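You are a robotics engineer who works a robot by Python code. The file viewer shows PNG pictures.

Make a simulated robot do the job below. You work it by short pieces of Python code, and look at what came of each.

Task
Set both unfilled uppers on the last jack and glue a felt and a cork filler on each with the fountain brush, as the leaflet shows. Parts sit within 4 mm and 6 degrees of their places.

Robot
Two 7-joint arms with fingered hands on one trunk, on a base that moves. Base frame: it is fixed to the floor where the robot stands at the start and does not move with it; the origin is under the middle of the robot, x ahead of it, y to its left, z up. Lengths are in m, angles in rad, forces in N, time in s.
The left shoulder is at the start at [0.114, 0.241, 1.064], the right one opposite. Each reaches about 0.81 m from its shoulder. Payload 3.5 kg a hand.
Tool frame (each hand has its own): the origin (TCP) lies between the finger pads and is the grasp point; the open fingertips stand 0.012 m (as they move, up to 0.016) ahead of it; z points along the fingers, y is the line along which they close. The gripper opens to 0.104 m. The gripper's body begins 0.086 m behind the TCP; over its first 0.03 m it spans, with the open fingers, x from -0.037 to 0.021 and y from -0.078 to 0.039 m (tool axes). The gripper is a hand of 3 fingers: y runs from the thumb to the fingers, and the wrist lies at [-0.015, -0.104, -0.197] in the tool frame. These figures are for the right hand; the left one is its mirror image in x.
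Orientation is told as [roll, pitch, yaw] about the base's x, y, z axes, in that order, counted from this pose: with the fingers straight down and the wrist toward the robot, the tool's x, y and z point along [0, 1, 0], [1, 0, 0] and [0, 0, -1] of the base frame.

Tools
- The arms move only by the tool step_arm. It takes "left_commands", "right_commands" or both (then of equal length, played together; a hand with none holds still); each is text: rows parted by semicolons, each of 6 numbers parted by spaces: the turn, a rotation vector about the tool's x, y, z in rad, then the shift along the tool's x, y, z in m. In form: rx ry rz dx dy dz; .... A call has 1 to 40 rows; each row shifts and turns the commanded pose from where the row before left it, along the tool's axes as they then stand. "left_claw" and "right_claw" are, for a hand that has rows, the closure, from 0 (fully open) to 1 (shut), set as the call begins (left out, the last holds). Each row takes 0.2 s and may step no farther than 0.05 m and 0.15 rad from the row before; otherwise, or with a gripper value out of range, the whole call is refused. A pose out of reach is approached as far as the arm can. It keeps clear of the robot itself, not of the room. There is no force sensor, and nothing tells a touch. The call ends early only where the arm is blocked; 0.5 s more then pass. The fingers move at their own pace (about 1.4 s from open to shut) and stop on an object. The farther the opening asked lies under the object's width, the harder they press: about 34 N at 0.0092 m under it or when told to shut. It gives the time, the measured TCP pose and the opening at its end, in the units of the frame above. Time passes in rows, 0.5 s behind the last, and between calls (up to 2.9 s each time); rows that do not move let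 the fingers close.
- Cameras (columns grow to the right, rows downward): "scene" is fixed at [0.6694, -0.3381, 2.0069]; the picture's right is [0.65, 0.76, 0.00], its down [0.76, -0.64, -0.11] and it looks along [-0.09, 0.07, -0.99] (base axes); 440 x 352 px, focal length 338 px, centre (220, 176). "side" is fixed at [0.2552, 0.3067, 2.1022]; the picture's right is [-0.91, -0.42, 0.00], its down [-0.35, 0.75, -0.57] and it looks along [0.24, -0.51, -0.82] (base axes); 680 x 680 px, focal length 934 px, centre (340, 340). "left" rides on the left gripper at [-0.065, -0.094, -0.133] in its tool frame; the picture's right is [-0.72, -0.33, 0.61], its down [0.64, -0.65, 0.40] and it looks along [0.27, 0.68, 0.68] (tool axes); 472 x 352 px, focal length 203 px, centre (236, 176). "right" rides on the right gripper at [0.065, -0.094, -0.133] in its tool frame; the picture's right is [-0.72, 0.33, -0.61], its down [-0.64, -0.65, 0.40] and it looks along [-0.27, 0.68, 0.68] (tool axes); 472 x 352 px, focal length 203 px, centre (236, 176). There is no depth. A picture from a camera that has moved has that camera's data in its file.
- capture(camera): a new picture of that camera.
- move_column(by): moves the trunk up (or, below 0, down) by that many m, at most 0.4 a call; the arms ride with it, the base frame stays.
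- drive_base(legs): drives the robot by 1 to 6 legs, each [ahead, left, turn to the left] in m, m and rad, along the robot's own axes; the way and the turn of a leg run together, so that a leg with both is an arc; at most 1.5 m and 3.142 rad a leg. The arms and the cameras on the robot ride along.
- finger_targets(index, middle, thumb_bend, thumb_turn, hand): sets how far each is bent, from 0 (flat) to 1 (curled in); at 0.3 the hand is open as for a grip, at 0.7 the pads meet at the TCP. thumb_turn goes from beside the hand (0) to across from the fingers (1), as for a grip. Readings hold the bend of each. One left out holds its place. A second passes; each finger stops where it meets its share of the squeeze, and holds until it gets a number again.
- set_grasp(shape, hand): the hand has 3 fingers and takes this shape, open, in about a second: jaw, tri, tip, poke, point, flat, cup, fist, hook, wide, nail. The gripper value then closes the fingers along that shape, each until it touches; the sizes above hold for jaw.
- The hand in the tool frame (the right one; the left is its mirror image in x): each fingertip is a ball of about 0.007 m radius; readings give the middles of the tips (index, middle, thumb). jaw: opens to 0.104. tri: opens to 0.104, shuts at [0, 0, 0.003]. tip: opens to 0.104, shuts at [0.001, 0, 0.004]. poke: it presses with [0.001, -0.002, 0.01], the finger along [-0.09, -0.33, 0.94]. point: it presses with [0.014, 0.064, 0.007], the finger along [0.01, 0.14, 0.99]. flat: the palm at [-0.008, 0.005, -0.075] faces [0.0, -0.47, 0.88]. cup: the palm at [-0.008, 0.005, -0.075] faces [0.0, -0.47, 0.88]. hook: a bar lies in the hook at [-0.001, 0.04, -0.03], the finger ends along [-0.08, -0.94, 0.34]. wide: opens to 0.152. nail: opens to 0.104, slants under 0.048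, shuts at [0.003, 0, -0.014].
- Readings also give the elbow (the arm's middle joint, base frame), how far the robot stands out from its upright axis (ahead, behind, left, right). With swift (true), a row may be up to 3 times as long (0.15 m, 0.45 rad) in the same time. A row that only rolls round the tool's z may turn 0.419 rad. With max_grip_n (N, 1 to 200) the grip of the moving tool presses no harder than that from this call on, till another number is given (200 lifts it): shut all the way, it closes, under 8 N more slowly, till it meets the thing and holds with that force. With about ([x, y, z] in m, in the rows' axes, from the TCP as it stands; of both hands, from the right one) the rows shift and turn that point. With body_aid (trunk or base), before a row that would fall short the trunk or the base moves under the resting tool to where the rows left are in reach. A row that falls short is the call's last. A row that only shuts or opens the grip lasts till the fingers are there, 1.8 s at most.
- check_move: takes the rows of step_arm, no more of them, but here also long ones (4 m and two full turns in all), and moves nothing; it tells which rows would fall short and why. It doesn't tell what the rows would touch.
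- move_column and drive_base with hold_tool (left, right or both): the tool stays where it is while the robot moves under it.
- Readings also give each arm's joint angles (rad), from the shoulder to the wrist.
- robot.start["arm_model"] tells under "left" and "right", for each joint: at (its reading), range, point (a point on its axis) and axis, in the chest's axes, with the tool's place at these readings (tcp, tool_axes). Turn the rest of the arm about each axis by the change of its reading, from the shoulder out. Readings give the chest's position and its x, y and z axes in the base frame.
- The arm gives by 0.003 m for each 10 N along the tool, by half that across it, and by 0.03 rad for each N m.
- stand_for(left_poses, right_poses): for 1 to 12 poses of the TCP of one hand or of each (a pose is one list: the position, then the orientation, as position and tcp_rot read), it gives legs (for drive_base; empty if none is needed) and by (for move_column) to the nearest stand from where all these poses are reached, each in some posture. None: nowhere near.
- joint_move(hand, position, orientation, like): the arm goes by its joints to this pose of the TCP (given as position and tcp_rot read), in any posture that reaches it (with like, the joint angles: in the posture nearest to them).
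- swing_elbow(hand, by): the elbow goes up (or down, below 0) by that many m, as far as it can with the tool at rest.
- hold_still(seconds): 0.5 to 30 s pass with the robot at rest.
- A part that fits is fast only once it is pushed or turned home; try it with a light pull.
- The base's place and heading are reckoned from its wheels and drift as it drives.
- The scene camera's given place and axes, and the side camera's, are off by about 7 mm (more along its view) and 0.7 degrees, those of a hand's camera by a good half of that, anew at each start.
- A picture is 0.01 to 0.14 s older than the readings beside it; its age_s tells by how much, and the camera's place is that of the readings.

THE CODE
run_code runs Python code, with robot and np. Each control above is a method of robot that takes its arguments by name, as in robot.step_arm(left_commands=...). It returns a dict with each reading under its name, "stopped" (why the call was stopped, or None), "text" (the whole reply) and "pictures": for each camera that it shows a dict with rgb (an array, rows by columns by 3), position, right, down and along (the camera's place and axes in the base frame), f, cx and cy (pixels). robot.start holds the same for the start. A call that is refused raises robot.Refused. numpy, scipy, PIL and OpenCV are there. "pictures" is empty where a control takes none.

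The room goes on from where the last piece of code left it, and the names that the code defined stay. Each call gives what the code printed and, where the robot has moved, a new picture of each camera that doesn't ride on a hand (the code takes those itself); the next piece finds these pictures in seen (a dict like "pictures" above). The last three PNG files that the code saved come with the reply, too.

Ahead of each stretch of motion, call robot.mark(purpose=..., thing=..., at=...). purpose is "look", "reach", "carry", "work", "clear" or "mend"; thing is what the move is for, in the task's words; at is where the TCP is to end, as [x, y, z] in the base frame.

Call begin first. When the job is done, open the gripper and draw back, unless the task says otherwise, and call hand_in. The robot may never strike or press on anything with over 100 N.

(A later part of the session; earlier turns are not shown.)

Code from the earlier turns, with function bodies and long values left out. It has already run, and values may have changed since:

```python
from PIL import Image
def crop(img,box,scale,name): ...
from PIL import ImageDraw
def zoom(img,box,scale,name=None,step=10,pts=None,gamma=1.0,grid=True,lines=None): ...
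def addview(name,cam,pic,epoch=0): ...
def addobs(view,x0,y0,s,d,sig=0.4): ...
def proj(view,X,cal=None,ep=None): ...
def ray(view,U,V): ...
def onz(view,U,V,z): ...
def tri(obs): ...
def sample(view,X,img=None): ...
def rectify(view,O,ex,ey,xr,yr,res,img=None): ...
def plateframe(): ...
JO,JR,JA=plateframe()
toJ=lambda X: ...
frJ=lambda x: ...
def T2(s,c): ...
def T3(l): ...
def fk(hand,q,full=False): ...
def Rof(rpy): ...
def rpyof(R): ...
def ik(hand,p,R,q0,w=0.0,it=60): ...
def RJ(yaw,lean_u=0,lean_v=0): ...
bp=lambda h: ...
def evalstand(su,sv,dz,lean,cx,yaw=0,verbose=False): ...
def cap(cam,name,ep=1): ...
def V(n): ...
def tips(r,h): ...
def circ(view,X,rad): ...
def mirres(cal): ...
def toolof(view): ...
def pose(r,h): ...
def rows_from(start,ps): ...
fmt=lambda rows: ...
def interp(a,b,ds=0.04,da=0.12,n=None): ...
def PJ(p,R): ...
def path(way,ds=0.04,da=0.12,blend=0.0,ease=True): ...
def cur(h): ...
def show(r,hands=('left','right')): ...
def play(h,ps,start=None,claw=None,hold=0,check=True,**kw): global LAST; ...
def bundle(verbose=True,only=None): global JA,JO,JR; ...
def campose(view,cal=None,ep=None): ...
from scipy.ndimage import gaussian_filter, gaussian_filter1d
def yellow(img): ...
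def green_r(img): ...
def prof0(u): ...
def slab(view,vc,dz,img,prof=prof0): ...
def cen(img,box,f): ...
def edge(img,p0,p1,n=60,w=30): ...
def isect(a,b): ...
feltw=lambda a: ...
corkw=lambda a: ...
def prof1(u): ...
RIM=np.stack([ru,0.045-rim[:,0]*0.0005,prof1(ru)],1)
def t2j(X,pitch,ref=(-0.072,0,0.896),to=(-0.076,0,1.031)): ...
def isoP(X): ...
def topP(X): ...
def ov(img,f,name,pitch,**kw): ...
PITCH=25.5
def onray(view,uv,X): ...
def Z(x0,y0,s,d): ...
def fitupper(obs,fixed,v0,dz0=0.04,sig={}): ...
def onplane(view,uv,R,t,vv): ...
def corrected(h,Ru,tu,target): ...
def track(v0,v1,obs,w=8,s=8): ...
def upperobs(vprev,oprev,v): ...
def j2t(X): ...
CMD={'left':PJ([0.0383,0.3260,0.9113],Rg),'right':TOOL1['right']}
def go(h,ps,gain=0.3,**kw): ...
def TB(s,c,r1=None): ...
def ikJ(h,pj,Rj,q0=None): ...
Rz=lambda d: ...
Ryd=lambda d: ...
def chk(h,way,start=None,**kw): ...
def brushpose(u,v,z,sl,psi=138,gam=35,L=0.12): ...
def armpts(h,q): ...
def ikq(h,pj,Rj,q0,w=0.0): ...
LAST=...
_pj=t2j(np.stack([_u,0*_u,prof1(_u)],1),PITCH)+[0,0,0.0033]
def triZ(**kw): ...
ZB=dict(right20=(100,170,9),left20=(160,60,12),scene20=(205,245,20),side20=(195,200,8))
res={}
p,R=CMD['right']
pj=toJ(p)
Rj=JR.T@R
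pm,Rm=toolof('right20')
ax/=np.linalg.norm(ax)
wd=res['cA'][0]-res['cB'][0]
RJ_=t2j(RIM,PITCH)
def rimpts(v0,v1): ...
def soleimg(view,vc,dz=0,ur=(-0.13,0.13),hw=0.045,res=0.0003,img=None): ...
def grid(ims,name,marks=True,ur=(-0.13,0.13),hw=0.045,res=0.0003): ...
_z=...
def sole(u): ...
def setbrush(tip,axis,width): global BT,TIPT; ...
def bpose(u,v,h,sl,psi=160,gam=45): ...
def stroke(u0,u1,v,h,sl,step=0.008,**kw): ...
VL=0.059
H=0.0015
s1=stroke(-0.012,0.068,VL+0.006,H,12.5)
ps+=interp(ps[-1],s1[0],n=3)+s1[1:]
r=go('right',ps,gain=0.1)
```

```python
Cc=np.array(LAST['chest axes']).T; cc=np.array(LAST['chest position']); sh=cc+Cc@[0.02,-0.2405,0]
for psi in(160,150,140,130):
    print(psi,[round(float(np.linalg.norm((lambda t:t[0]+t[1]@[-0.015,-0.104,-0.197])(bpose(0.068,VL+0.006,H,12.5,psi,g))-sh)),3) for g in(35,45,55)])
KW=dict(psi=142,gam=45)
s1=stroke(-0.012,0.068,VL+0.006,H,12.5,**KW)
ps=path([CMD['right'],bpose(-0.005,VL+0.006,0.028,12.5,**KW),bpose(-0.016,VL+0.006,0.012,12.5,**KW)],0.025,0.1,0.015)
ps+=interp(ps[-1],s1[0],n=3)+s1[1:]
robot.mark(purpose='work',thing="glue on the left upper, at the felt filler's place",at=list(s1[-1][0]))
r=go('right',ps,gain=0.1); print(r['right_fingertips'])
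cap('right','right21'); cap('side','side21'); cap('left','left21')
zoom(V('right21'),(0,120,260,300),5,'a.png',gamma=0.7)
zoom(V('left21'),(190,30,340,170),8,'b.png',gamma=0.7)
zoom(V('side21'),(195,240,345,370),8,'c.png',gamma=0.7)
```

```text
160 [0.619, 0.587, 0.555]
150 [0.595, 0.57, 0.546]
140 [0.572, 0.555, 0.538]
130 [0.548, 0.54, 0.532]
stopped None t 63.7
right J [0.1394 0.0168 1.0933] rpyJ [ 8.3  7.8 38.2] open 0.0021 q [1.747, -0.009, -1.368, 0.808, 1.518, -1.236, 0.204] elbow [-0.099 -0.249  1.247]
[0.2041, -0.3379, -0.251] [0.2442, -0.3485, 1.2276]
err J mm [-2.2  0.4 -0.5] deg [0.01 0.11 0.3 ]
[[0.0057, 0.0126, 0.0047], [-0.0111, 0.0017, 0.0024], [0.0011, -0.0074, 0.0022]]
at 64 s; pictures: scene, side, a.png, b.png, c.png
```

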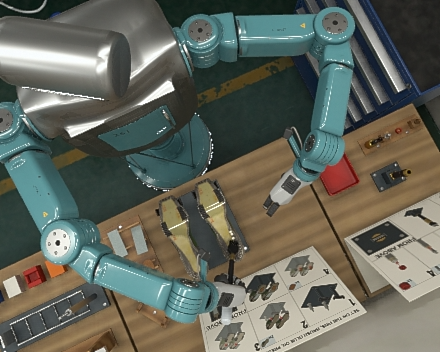

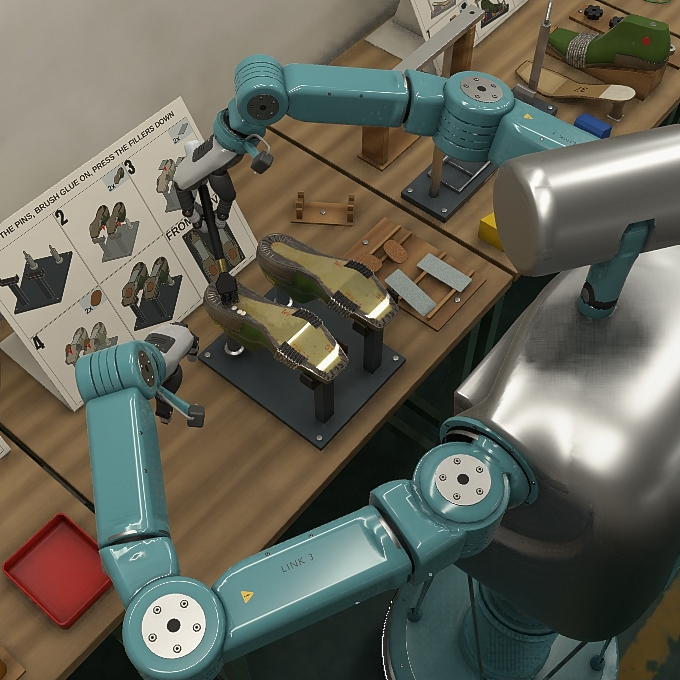

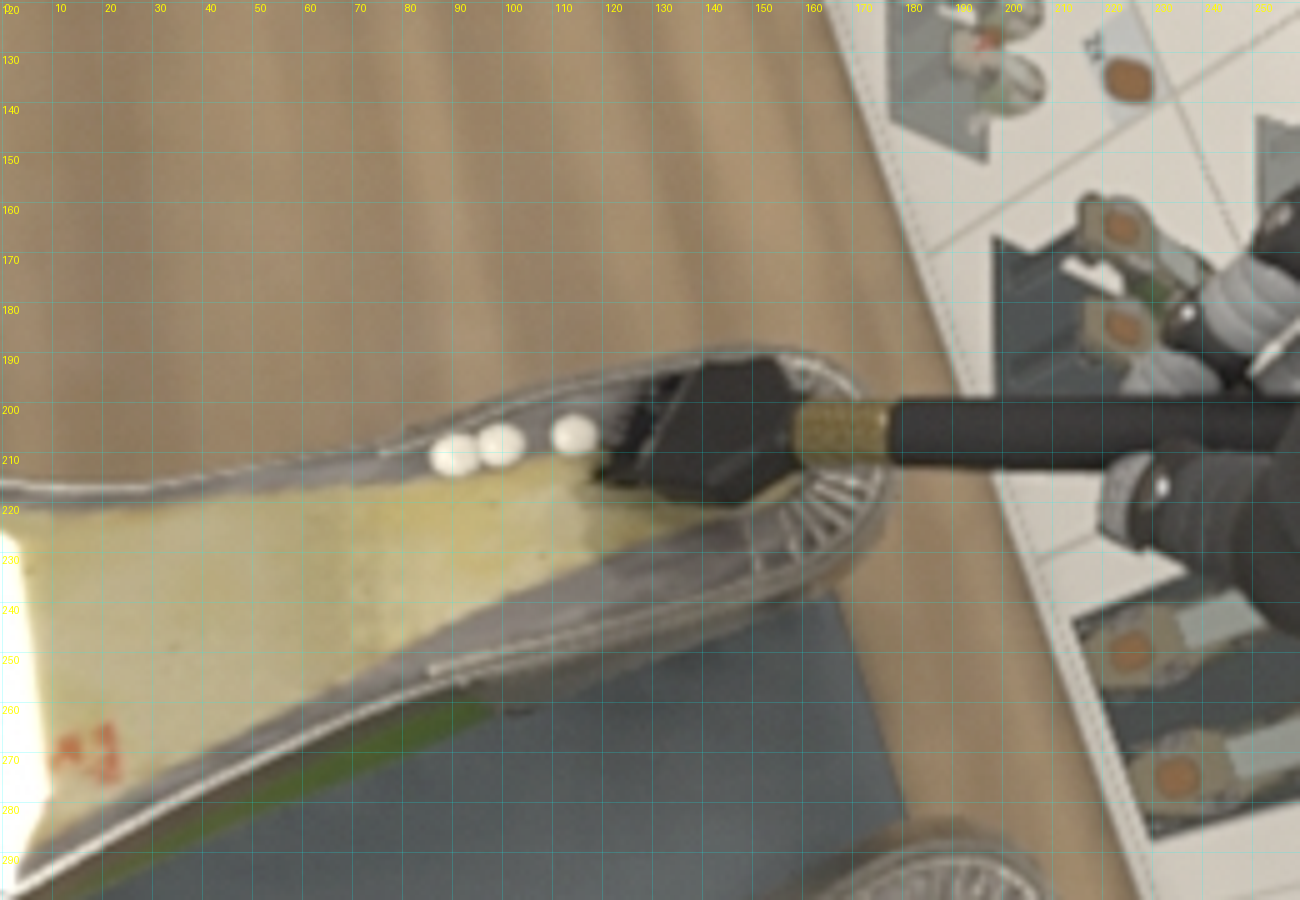

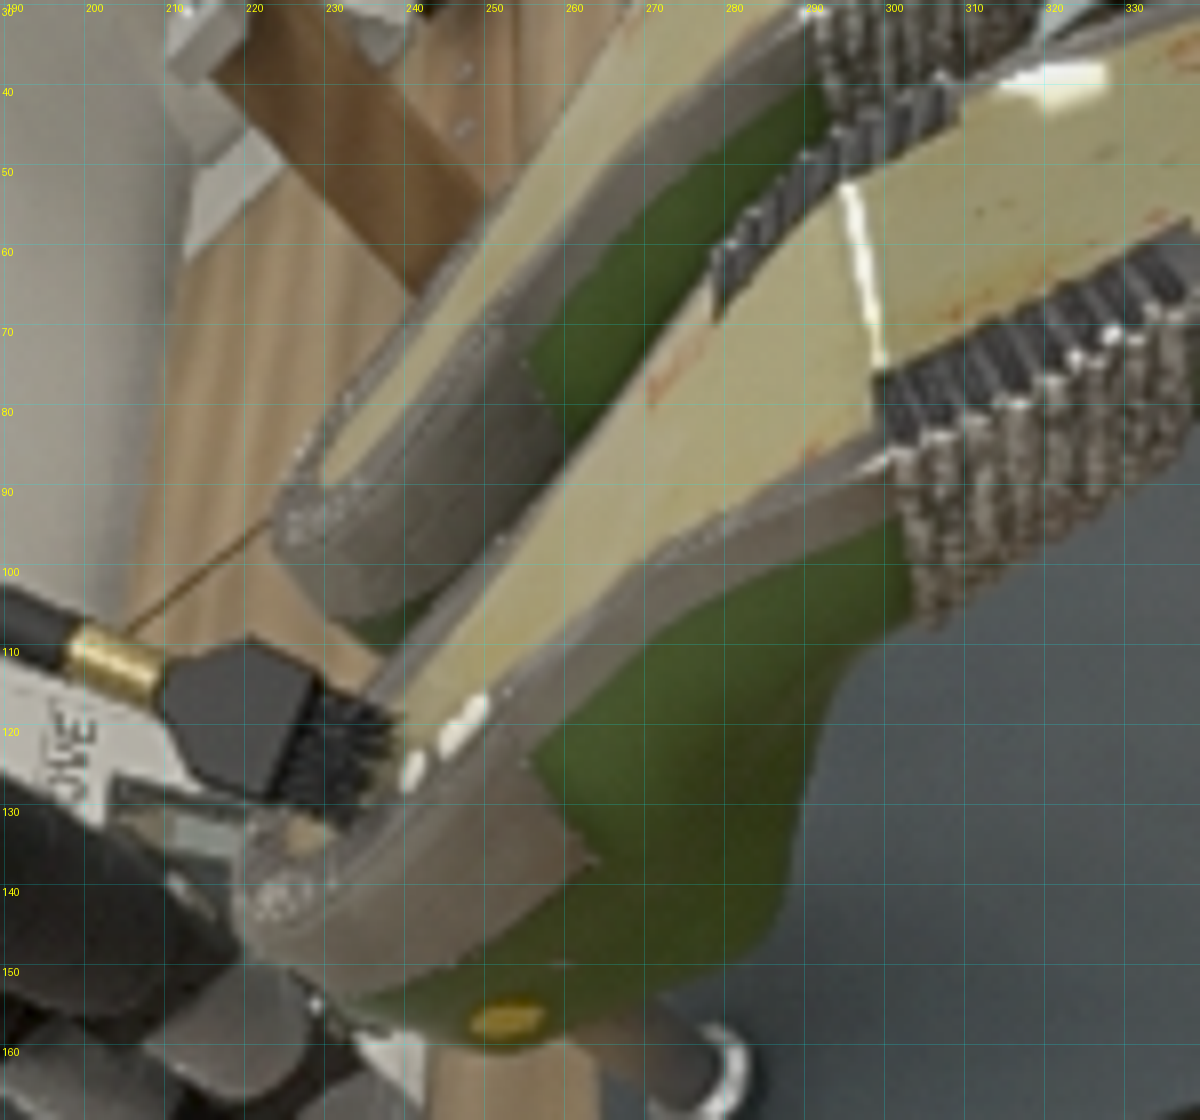

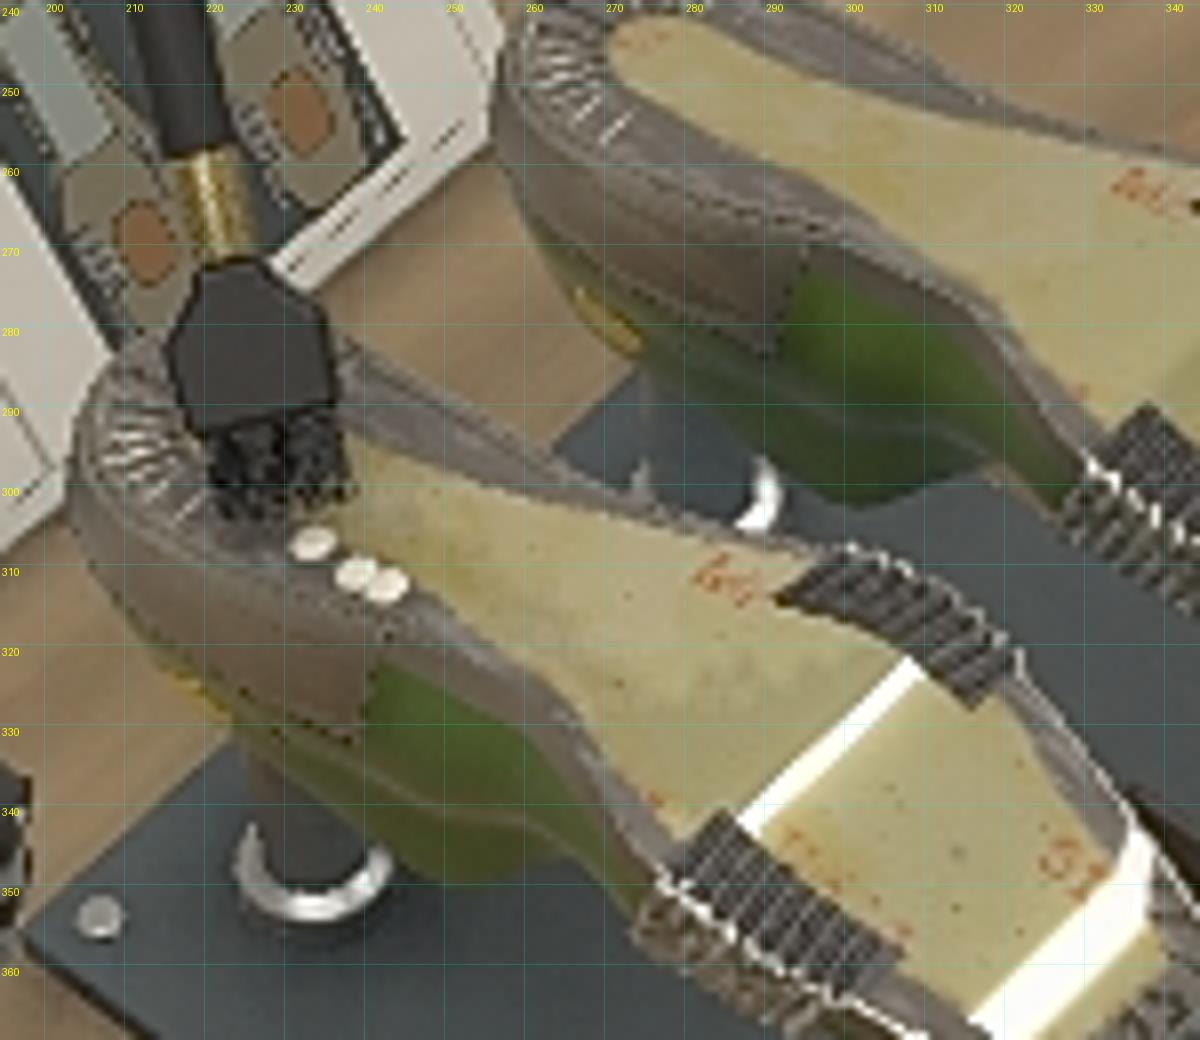

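```python
grid([soleimg(v,0.059,res=0.0002,ur=(-0.04,0.11),hw=0.035) for v in('side21','right21','left21')],'a.png',res=0.0002,ur=(-0.04,0.11),hw=0.035)
ZB.update(right21=(0,120,5),left21=(190,30,8),side21=(195,240,8))
for a,b,c in(((455,454),(475,712),(387,585)),((501,444),(452,738),(357,574)),((575,434),(412,771),(313,543))):
    X,r_=triZ(right21=a,left21=b,side21=c); print('dab',np.round(X,4),'over sole',round(X[2]-sole(X[0]),4),r_)
for nm,a,b,c in(('tip',(622,432),(378,772),(287,512)),('cA',(655,378),(352,828),(222,520)),('cB',(592,480),(402,715),(352,495)),('bA',(900,432),(70,645),(200,155)),('bH',(808,432),(158,690),(233,260))):
    X,r_=triZ(right21=a,left21=b,side21=c); p,R=CMD['right']; print(nm,np.round(X,4),'over sole',round(X[2]-sole(X[0]),4),r_,'tool',np.round((frJ(X)-p)@R,4))
zoom(V('right21'),(100,170,240,310),9,'b.png',gamma=0.6)
```

```text
dab [0.0393 0.0736 1.0212] over sole -0.0004 [ 0.4  -0.42  0.58 -0.67  0.09  0.16]
dab [0.0466 0.0739 1.019 ] over sole -0.0007 [ 0.34 -0.42  0.64 -0.52  0.09 -0.01]
dab [0.059  0.0729 1.0164] over sole -0.0003 [ 0.28 -0.34  0.55 -0.44  0.02 -0.  ]
tip [0.0669 0.0705 1.0177] over sole 0.0026 [ 0.1  -0.38  0.51  0.17  0.38 -0.48] tool [ 0.0762 -0.0151  0.0906]
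cA [0.0751 0.0799 1.0172] over sole 0.0039 [-0.23  0.19 -0.15  0.31 -0.1  -0.23] tool [ 0.0786 -0.0029  0.0898]
cB [0.0593 0.0617 1.0198] over sole 0.0032 [ 0.04 -0.19  0.36  0.02  0.1  -0.3 ] tool [ 0.074  -0.0267  0.0897]
bA [0.1071 0.0443 1.0639] over sole 0.0571 [ 0.35 -0.91  1.49 -0.2   0.52 -0.76] tool [ 0.0381 -0.0059  0.0368]
bH [0.0948 0.0522 1.0499] over sole 0.0408 [ 0.54 -0.73  1.64 -1.05 -0.3  -0.2 ] tool [ 0.0497 -0.0087  0.0531]
at 64 s; pictures: a.png, b.png
```

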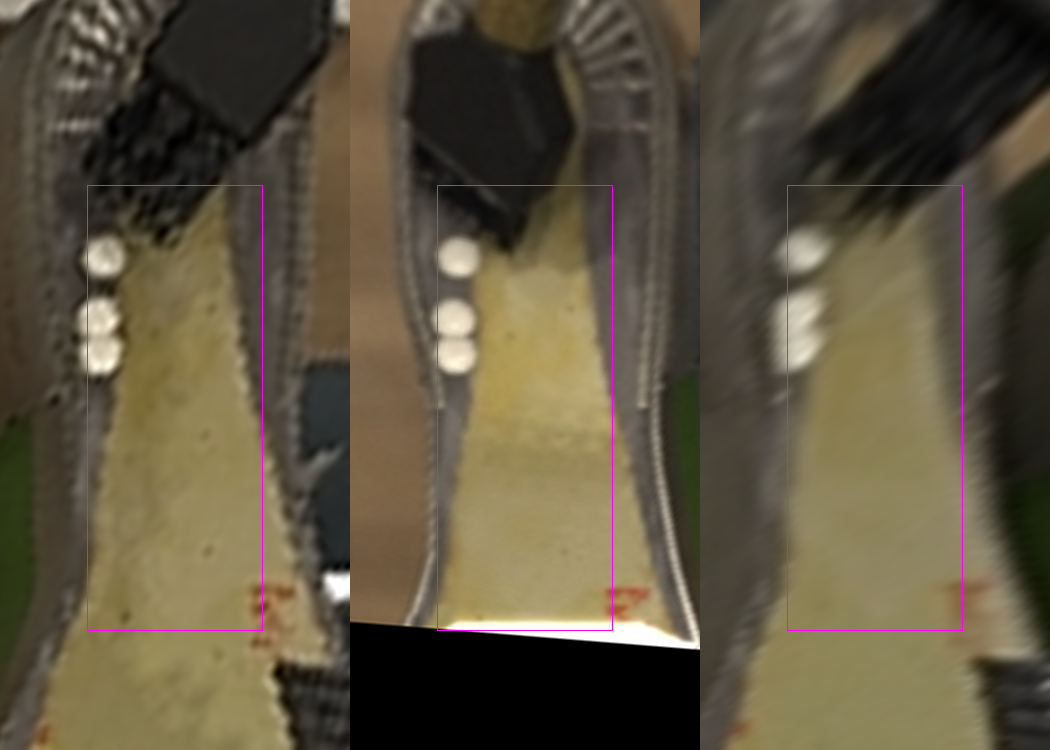

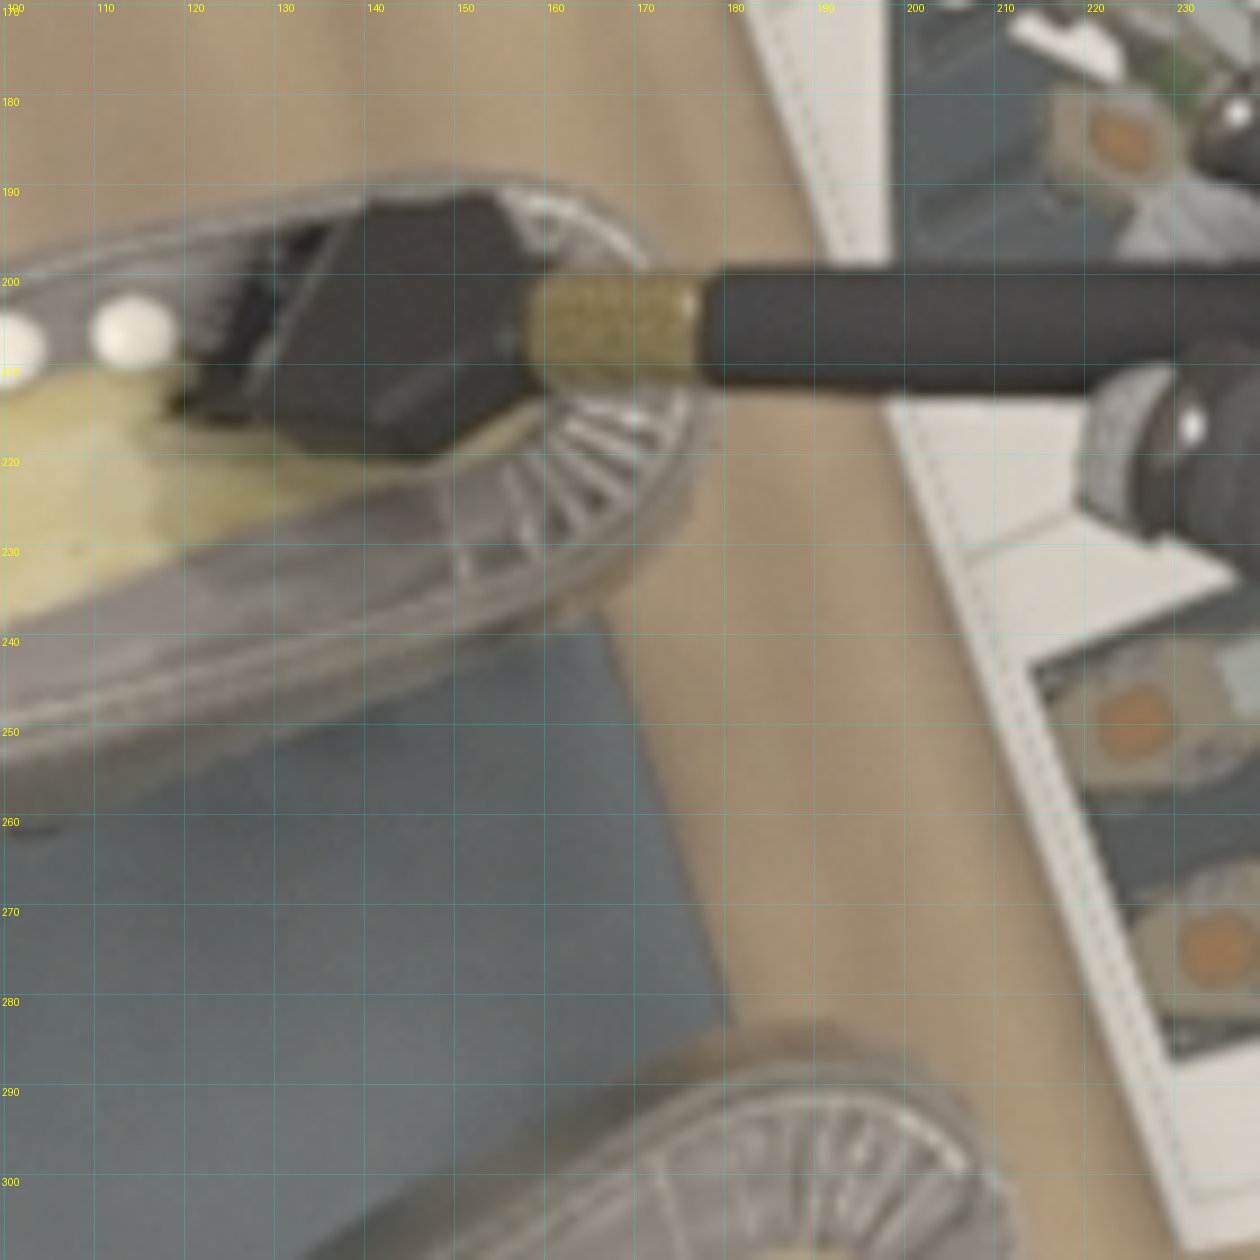

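```python
setbrush([0.0762,-0.0151,0.0906],np.array([0.0762,-0.0151,0.0906])-[0.0381,-0.0059,0.0368],[0.0046,0.0238,0.0001])
v=VL-0.005; H=-0.0015
s1=stroke(-0.008,0.066,v,H,12.5,step=0.006,**KW)
p,R=CMD['right']
ps=path([CMD['right'],(p+[0,0,0.014],R),bpose(0.0,v,0.018,12.5,**KW),bpose(-0.012,v,0.010,12.5,**KW)],0.025,0.1,0.012)
ps+=interp(ps[-1],s1[0],n=3)+s1[1:]
r=go('right',ps,gain=0.0); print(r['right_fingertips'])
def look(n,vc,ur=(-0.04,0.11)):
    cap('right','right%d'%n); cap('side','side%d'%n); cap('left','left%d'%n)
    grid([soleimg(v+str(n),vc,res=0.0002,ur=ur,hw=0.04) for v in('side','right','left')],'a.png',res=0.0002,ur=ur,hw=0.04)
    zoom(V('right%d'%n),(100,170,240,250),9,'b.png',gamma=0.6,pts=[(100+622/5*0+24.4-.5,206.4-.5),(180-.5,206.4-.5),(161.6-.5,206.4-.5)])
look(22,VL)
zoom(V('left22'),(190,70,300,160),10,'c.png',gamma=0.7)
```

```text
stopped None t 68.3
right J [0.1447 0.004  1.0916] rpyJ [ 7.4  8.  40.8] open 0.0015 q [1.756, 0.009, -1.335, 0.805, 1.52, -1.271, 0.127] elbow [-0.099 -0.252  1.241]
[0.2041, -0.3379, -0.251] [0.2469, -0.3488, 1.2178]
err J mm [ 1.9 -0.8  0.9] deg [-0.01 -0.09  0.05]
[[0.007, 0.0125, 0.0037], [-0.0106, 0.0021, 0.003], [0.0011, -0.0074, 0.0022]]
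at 68 s; pictures: scene, side, a.png, b.png, c.png
```

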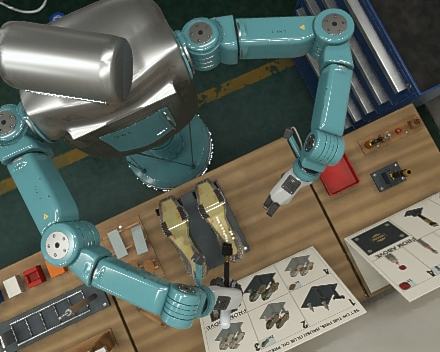

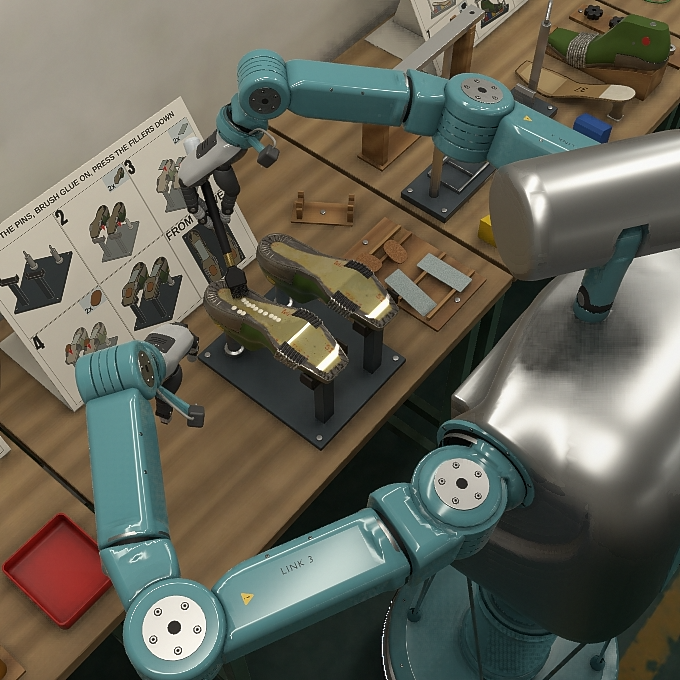

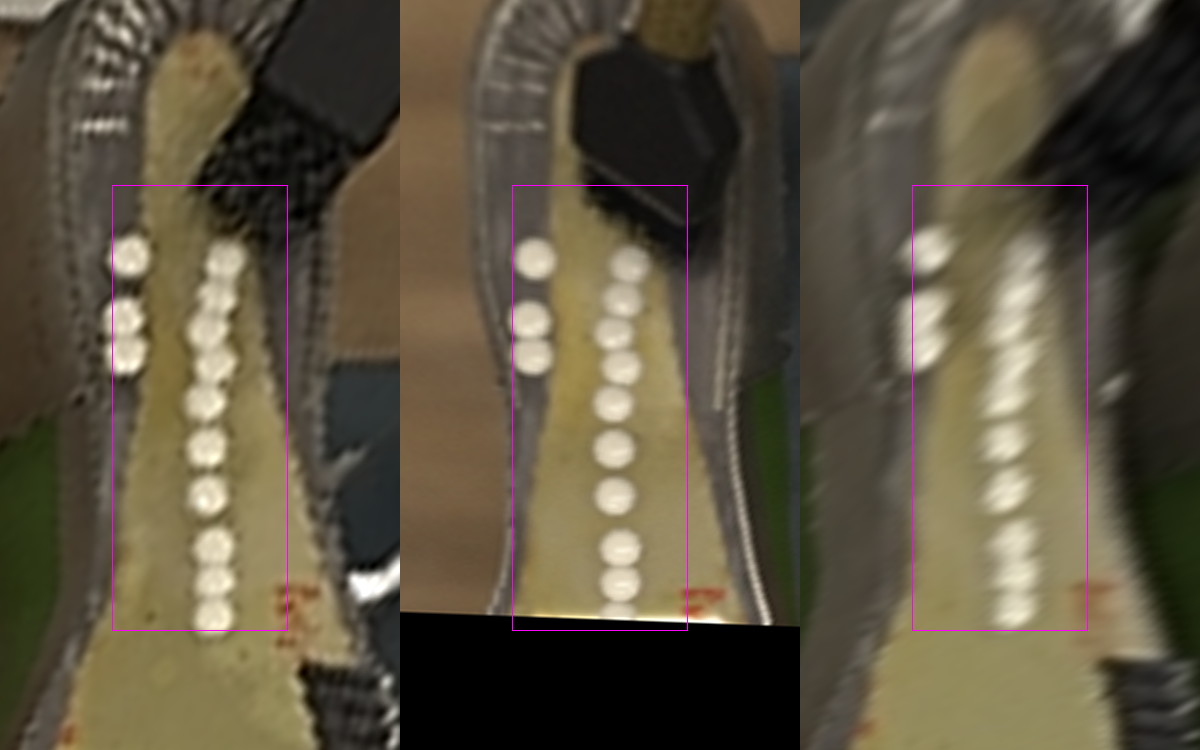

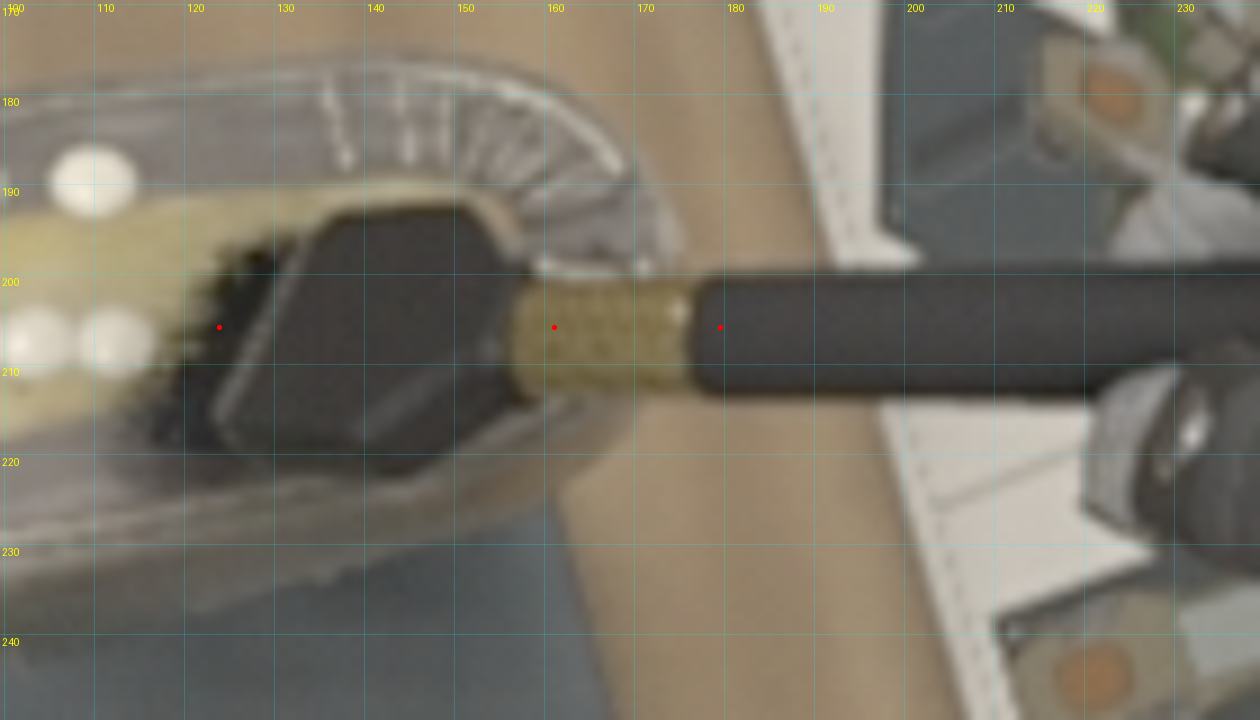

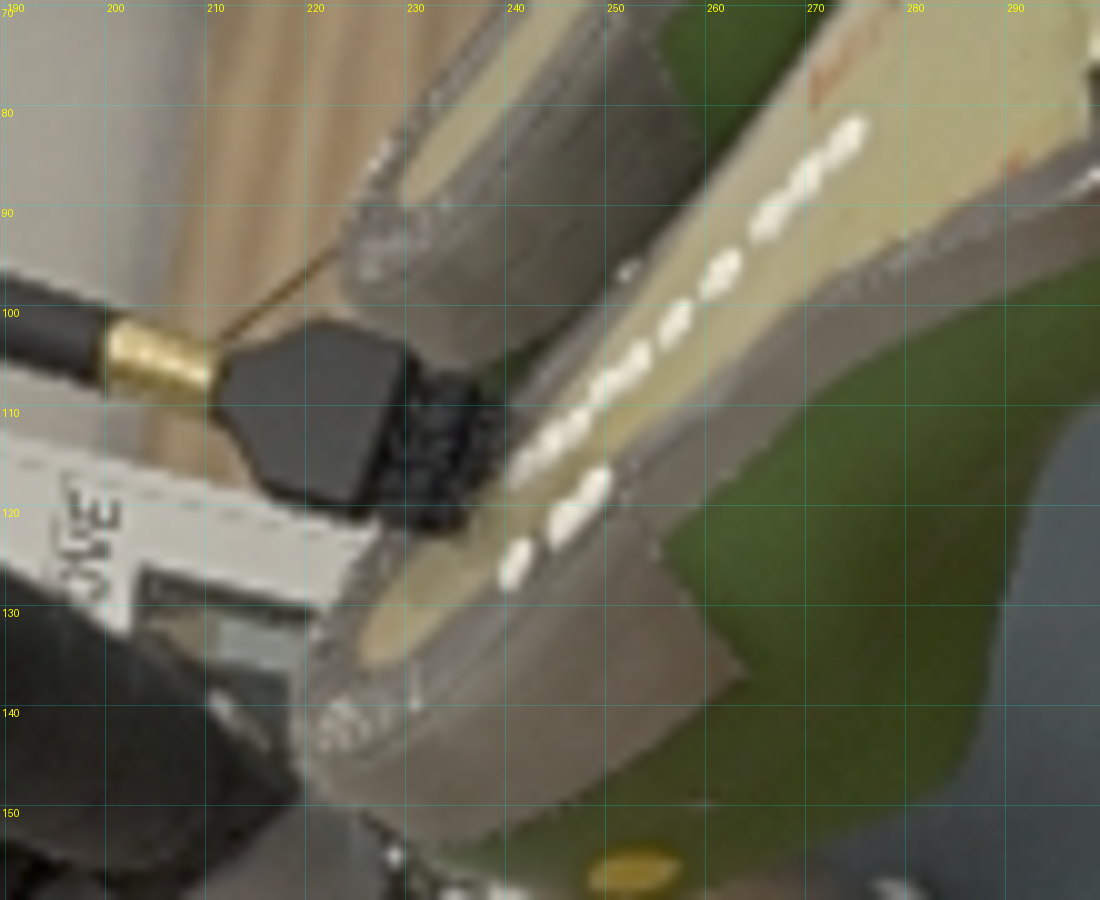

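```python
ZB.update(right22=(100,170,9),left22=(190,70,10),side22=(205,245,12))
zoom(V('side22'),(205,245,285,325),12,'a.png',gamma=0.6)
p,R=CMD['right']
for nm,a,b in(('tip',(190,345),(480,468)),('bA',(712,340),(103,345)),('bH',(538,345),(215,378))):
    X,r_=triZ(right22=a,left22=b); print(nm,np.round(X,4),'over sole',round(X[2]-sole(X[0]),4),r_,'tool',np.round((frJ(X)-p)@R,4),'side px',np.round((proj('side22',frJ(X))-[205,245])*12))
```

```text
tip [0.0643 0.0508 1.0189] over sole 0.0033 [ 0.45 -0.46  0.88 -0.7 ] tool [ 0.0755 -0.0192  0.0858] side px [442. 607.]
bA [0.107  0.0279 1.063 ] over sole 0.0562 [ 0.72 -0.76  1.65 -1.04] tool [ 0.0368 -0.0081  0.0342] side px [282.  87.]
bH [0.0934 0.0346 1.05  ] over sole 0.0405 [ 0.69 -0.73  1.52 -1.04] tool [ 0.0488 -0.0121  0.0496] side px [336. 245.]
at 68 s; pictures: a.png
```

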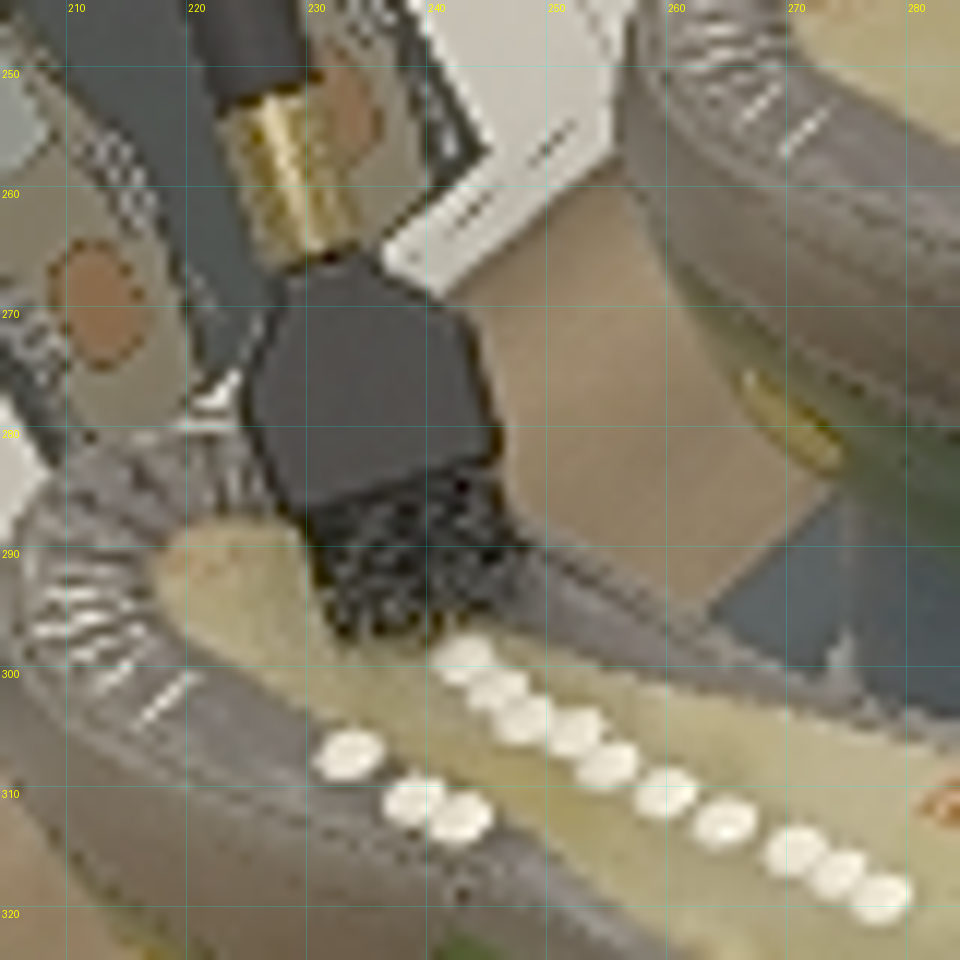

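```python
setbrush([0.0755,-0.0187,0.0865],np.array([0.0755,-0.0192,0.0858])-[0.0368,-0.0081,0.0342],[0.0055,0.0238,0.001])
KC=dict(psi=152,gam=56)
def lifted(h=0.014):
    p,R=CMD['right']; return (p+[0,0,h],R)
def dostroke(u0,u1,v,h,sl,kw,thing,via=(),step=0.006):
    s1=stroke(u0,u1,v,h,sl,step=step,**kw)
    ps=path([CMD['right'],lifted()]+list(via)+[bpose(u0-0.002,v,0.02,sl,**kw),bpose(u0-0.003,v,0.010,sl,**kw)],0.028,0.11,0.012)
    ps+=interp(ps[-1],s1[0],n=3)+s1[1:]
    robot.mark(purpose='work',thing=thing,at=list(s1[-1][0]))
    r=go('right',ps,gain=0.0); print(r['right_fingertips']); return r
r=dostroke(-0.089,-0.056,VL-0.007,0.0,-11,KC,"glue on the left upper, at the cork filler's place",via=[bpose(-0.04,VL-0.007,0.02,0,psi=148,gam=52)])
look(23,VL,ur=(-0.13,0.02))
```

```text
stopped None t 72.1
right J [0.0047 0.0105 1.1299] rpyJ [-2.  -8.2 49.6] open 0.0015 q [1.798, 0.398, -1.381, 1.904, 1.216, -1.159, 0.726] elbow [-0.114 -0.365  1.255]
[0.2041, -0.3379, -0.251] [0.2454, -0.3488, 1.2206]
err J mm [2.  1.  1.4] deg [0.12 0.09 0.09]
[[0.007, 0.0125, 0.0037], [-0.0106, 0.0021, 0.003], [0.0011, -0.0074, 0.0022]]
at 72 s; pictures: scene, side, a.png, b.png
```

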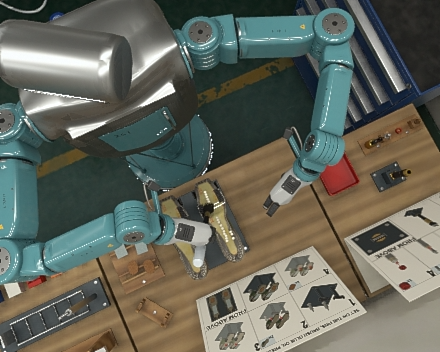

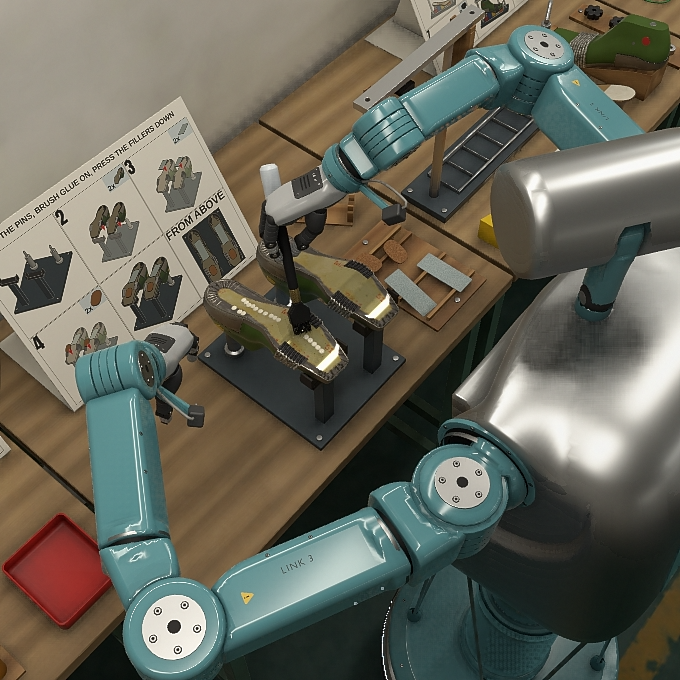

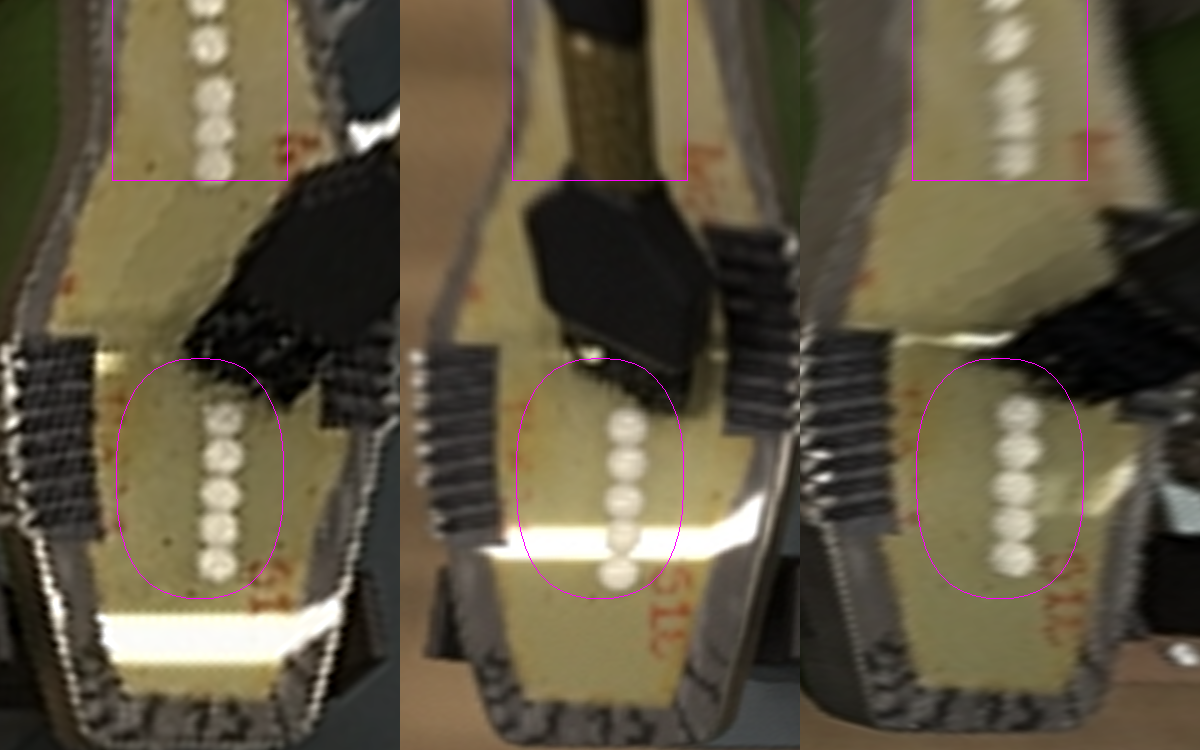

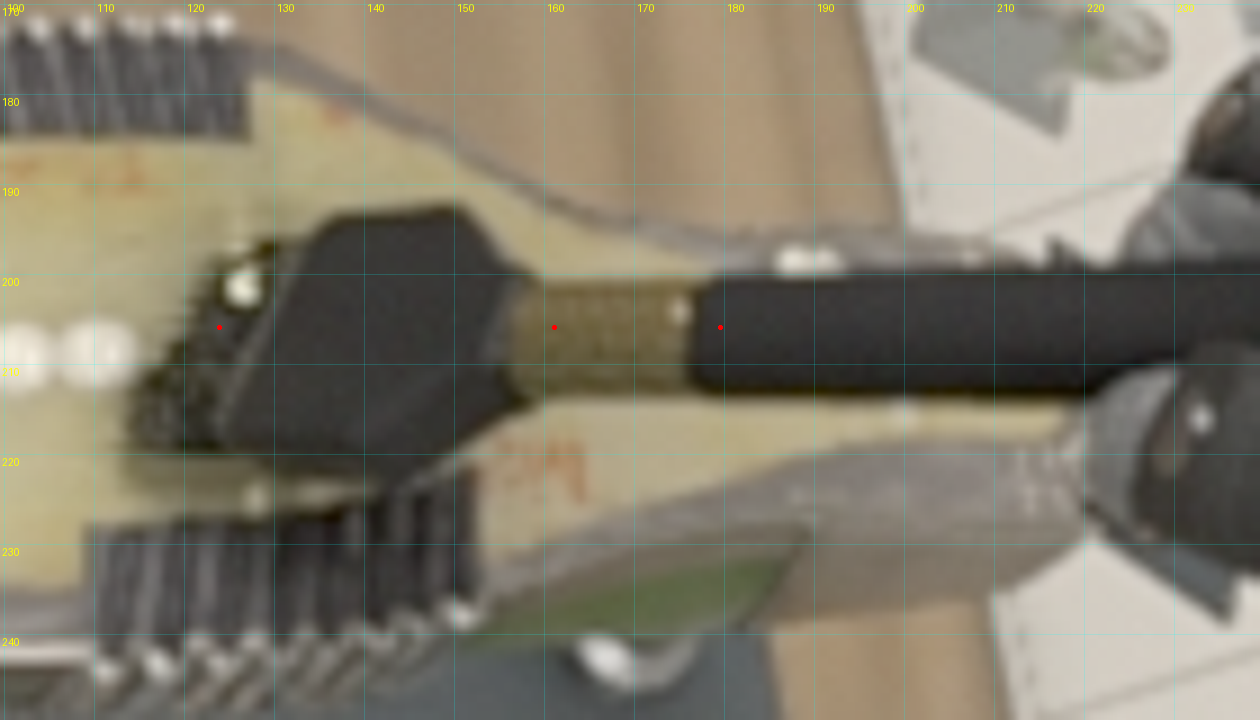

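```python
VRc,VRf=-0.0564,-0.057
KC2=dict(psi=160,gam=56)
r=dostroke(-0.088,-0.056,VRc-0.007,0.0,-11,KC2,"glue on the right upper, at the cork filler's place",via=[bpose(-0.075,0.0,0.026,-11,psi=156,gam=56)])
look(24,-0.0567,ur=(-0.13,0.02)); Image.open('a.png').save('c.png')
KW2=dict(psi=152,gam=45)
r=dostroke(-0.006,0.068,VRf-0.0065,-0.0003,12.5,KW2,"glue on the right upper, at the felt filler's place")
look(25,-0.0567,ur=(-0.11,0.10))
```

```text
stopped None t 75.5
right J [ 0.01   -0.0958  1.1302] rpyJ [-2.8 -6.6 57.7] open 0.0016 q [1.749, 0.719, -1.295, 1.976, 1.482, -1.119, 0.295] elbow [-0.155 -0.455  1.237]
[0.2041, -0.3379, -0.251] [0.247, -0.3493, 1.2159]
err J mm [ 1.2 -0.5  1.4] deg [-0.36 -0.18  0.22]
[[0.007, 0.0125, 0.0037], [-0.0106, 0.0021, 0.003], [-0.0003, -0.0072, 0.0017]]
stopped None t 80.1
right J [ 0.1498 -0.0988  1.0905] rpyJ [ 6.3  5.  49.3] open 0.0016 q [1.712, 0.314, -1.319, 1.026, 1.632, -1.264, -0.12] elbow [-0.107 -0.342  1.233]
[0.2041, -0.3379, -0.251] [0.245, -0.3485, 1.22]
err J mm [ 1.2  0.4 -0. ] deg [ 0.09  0.13 -0.07]
[[0.007, 0.0125, 0.0037], [-0.0106, 0.0021, 0.003], [-0.0003, -0.0072, 0.0017]]
at 80 s; pictures: scene, side, c.png, a.png, b.png
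```

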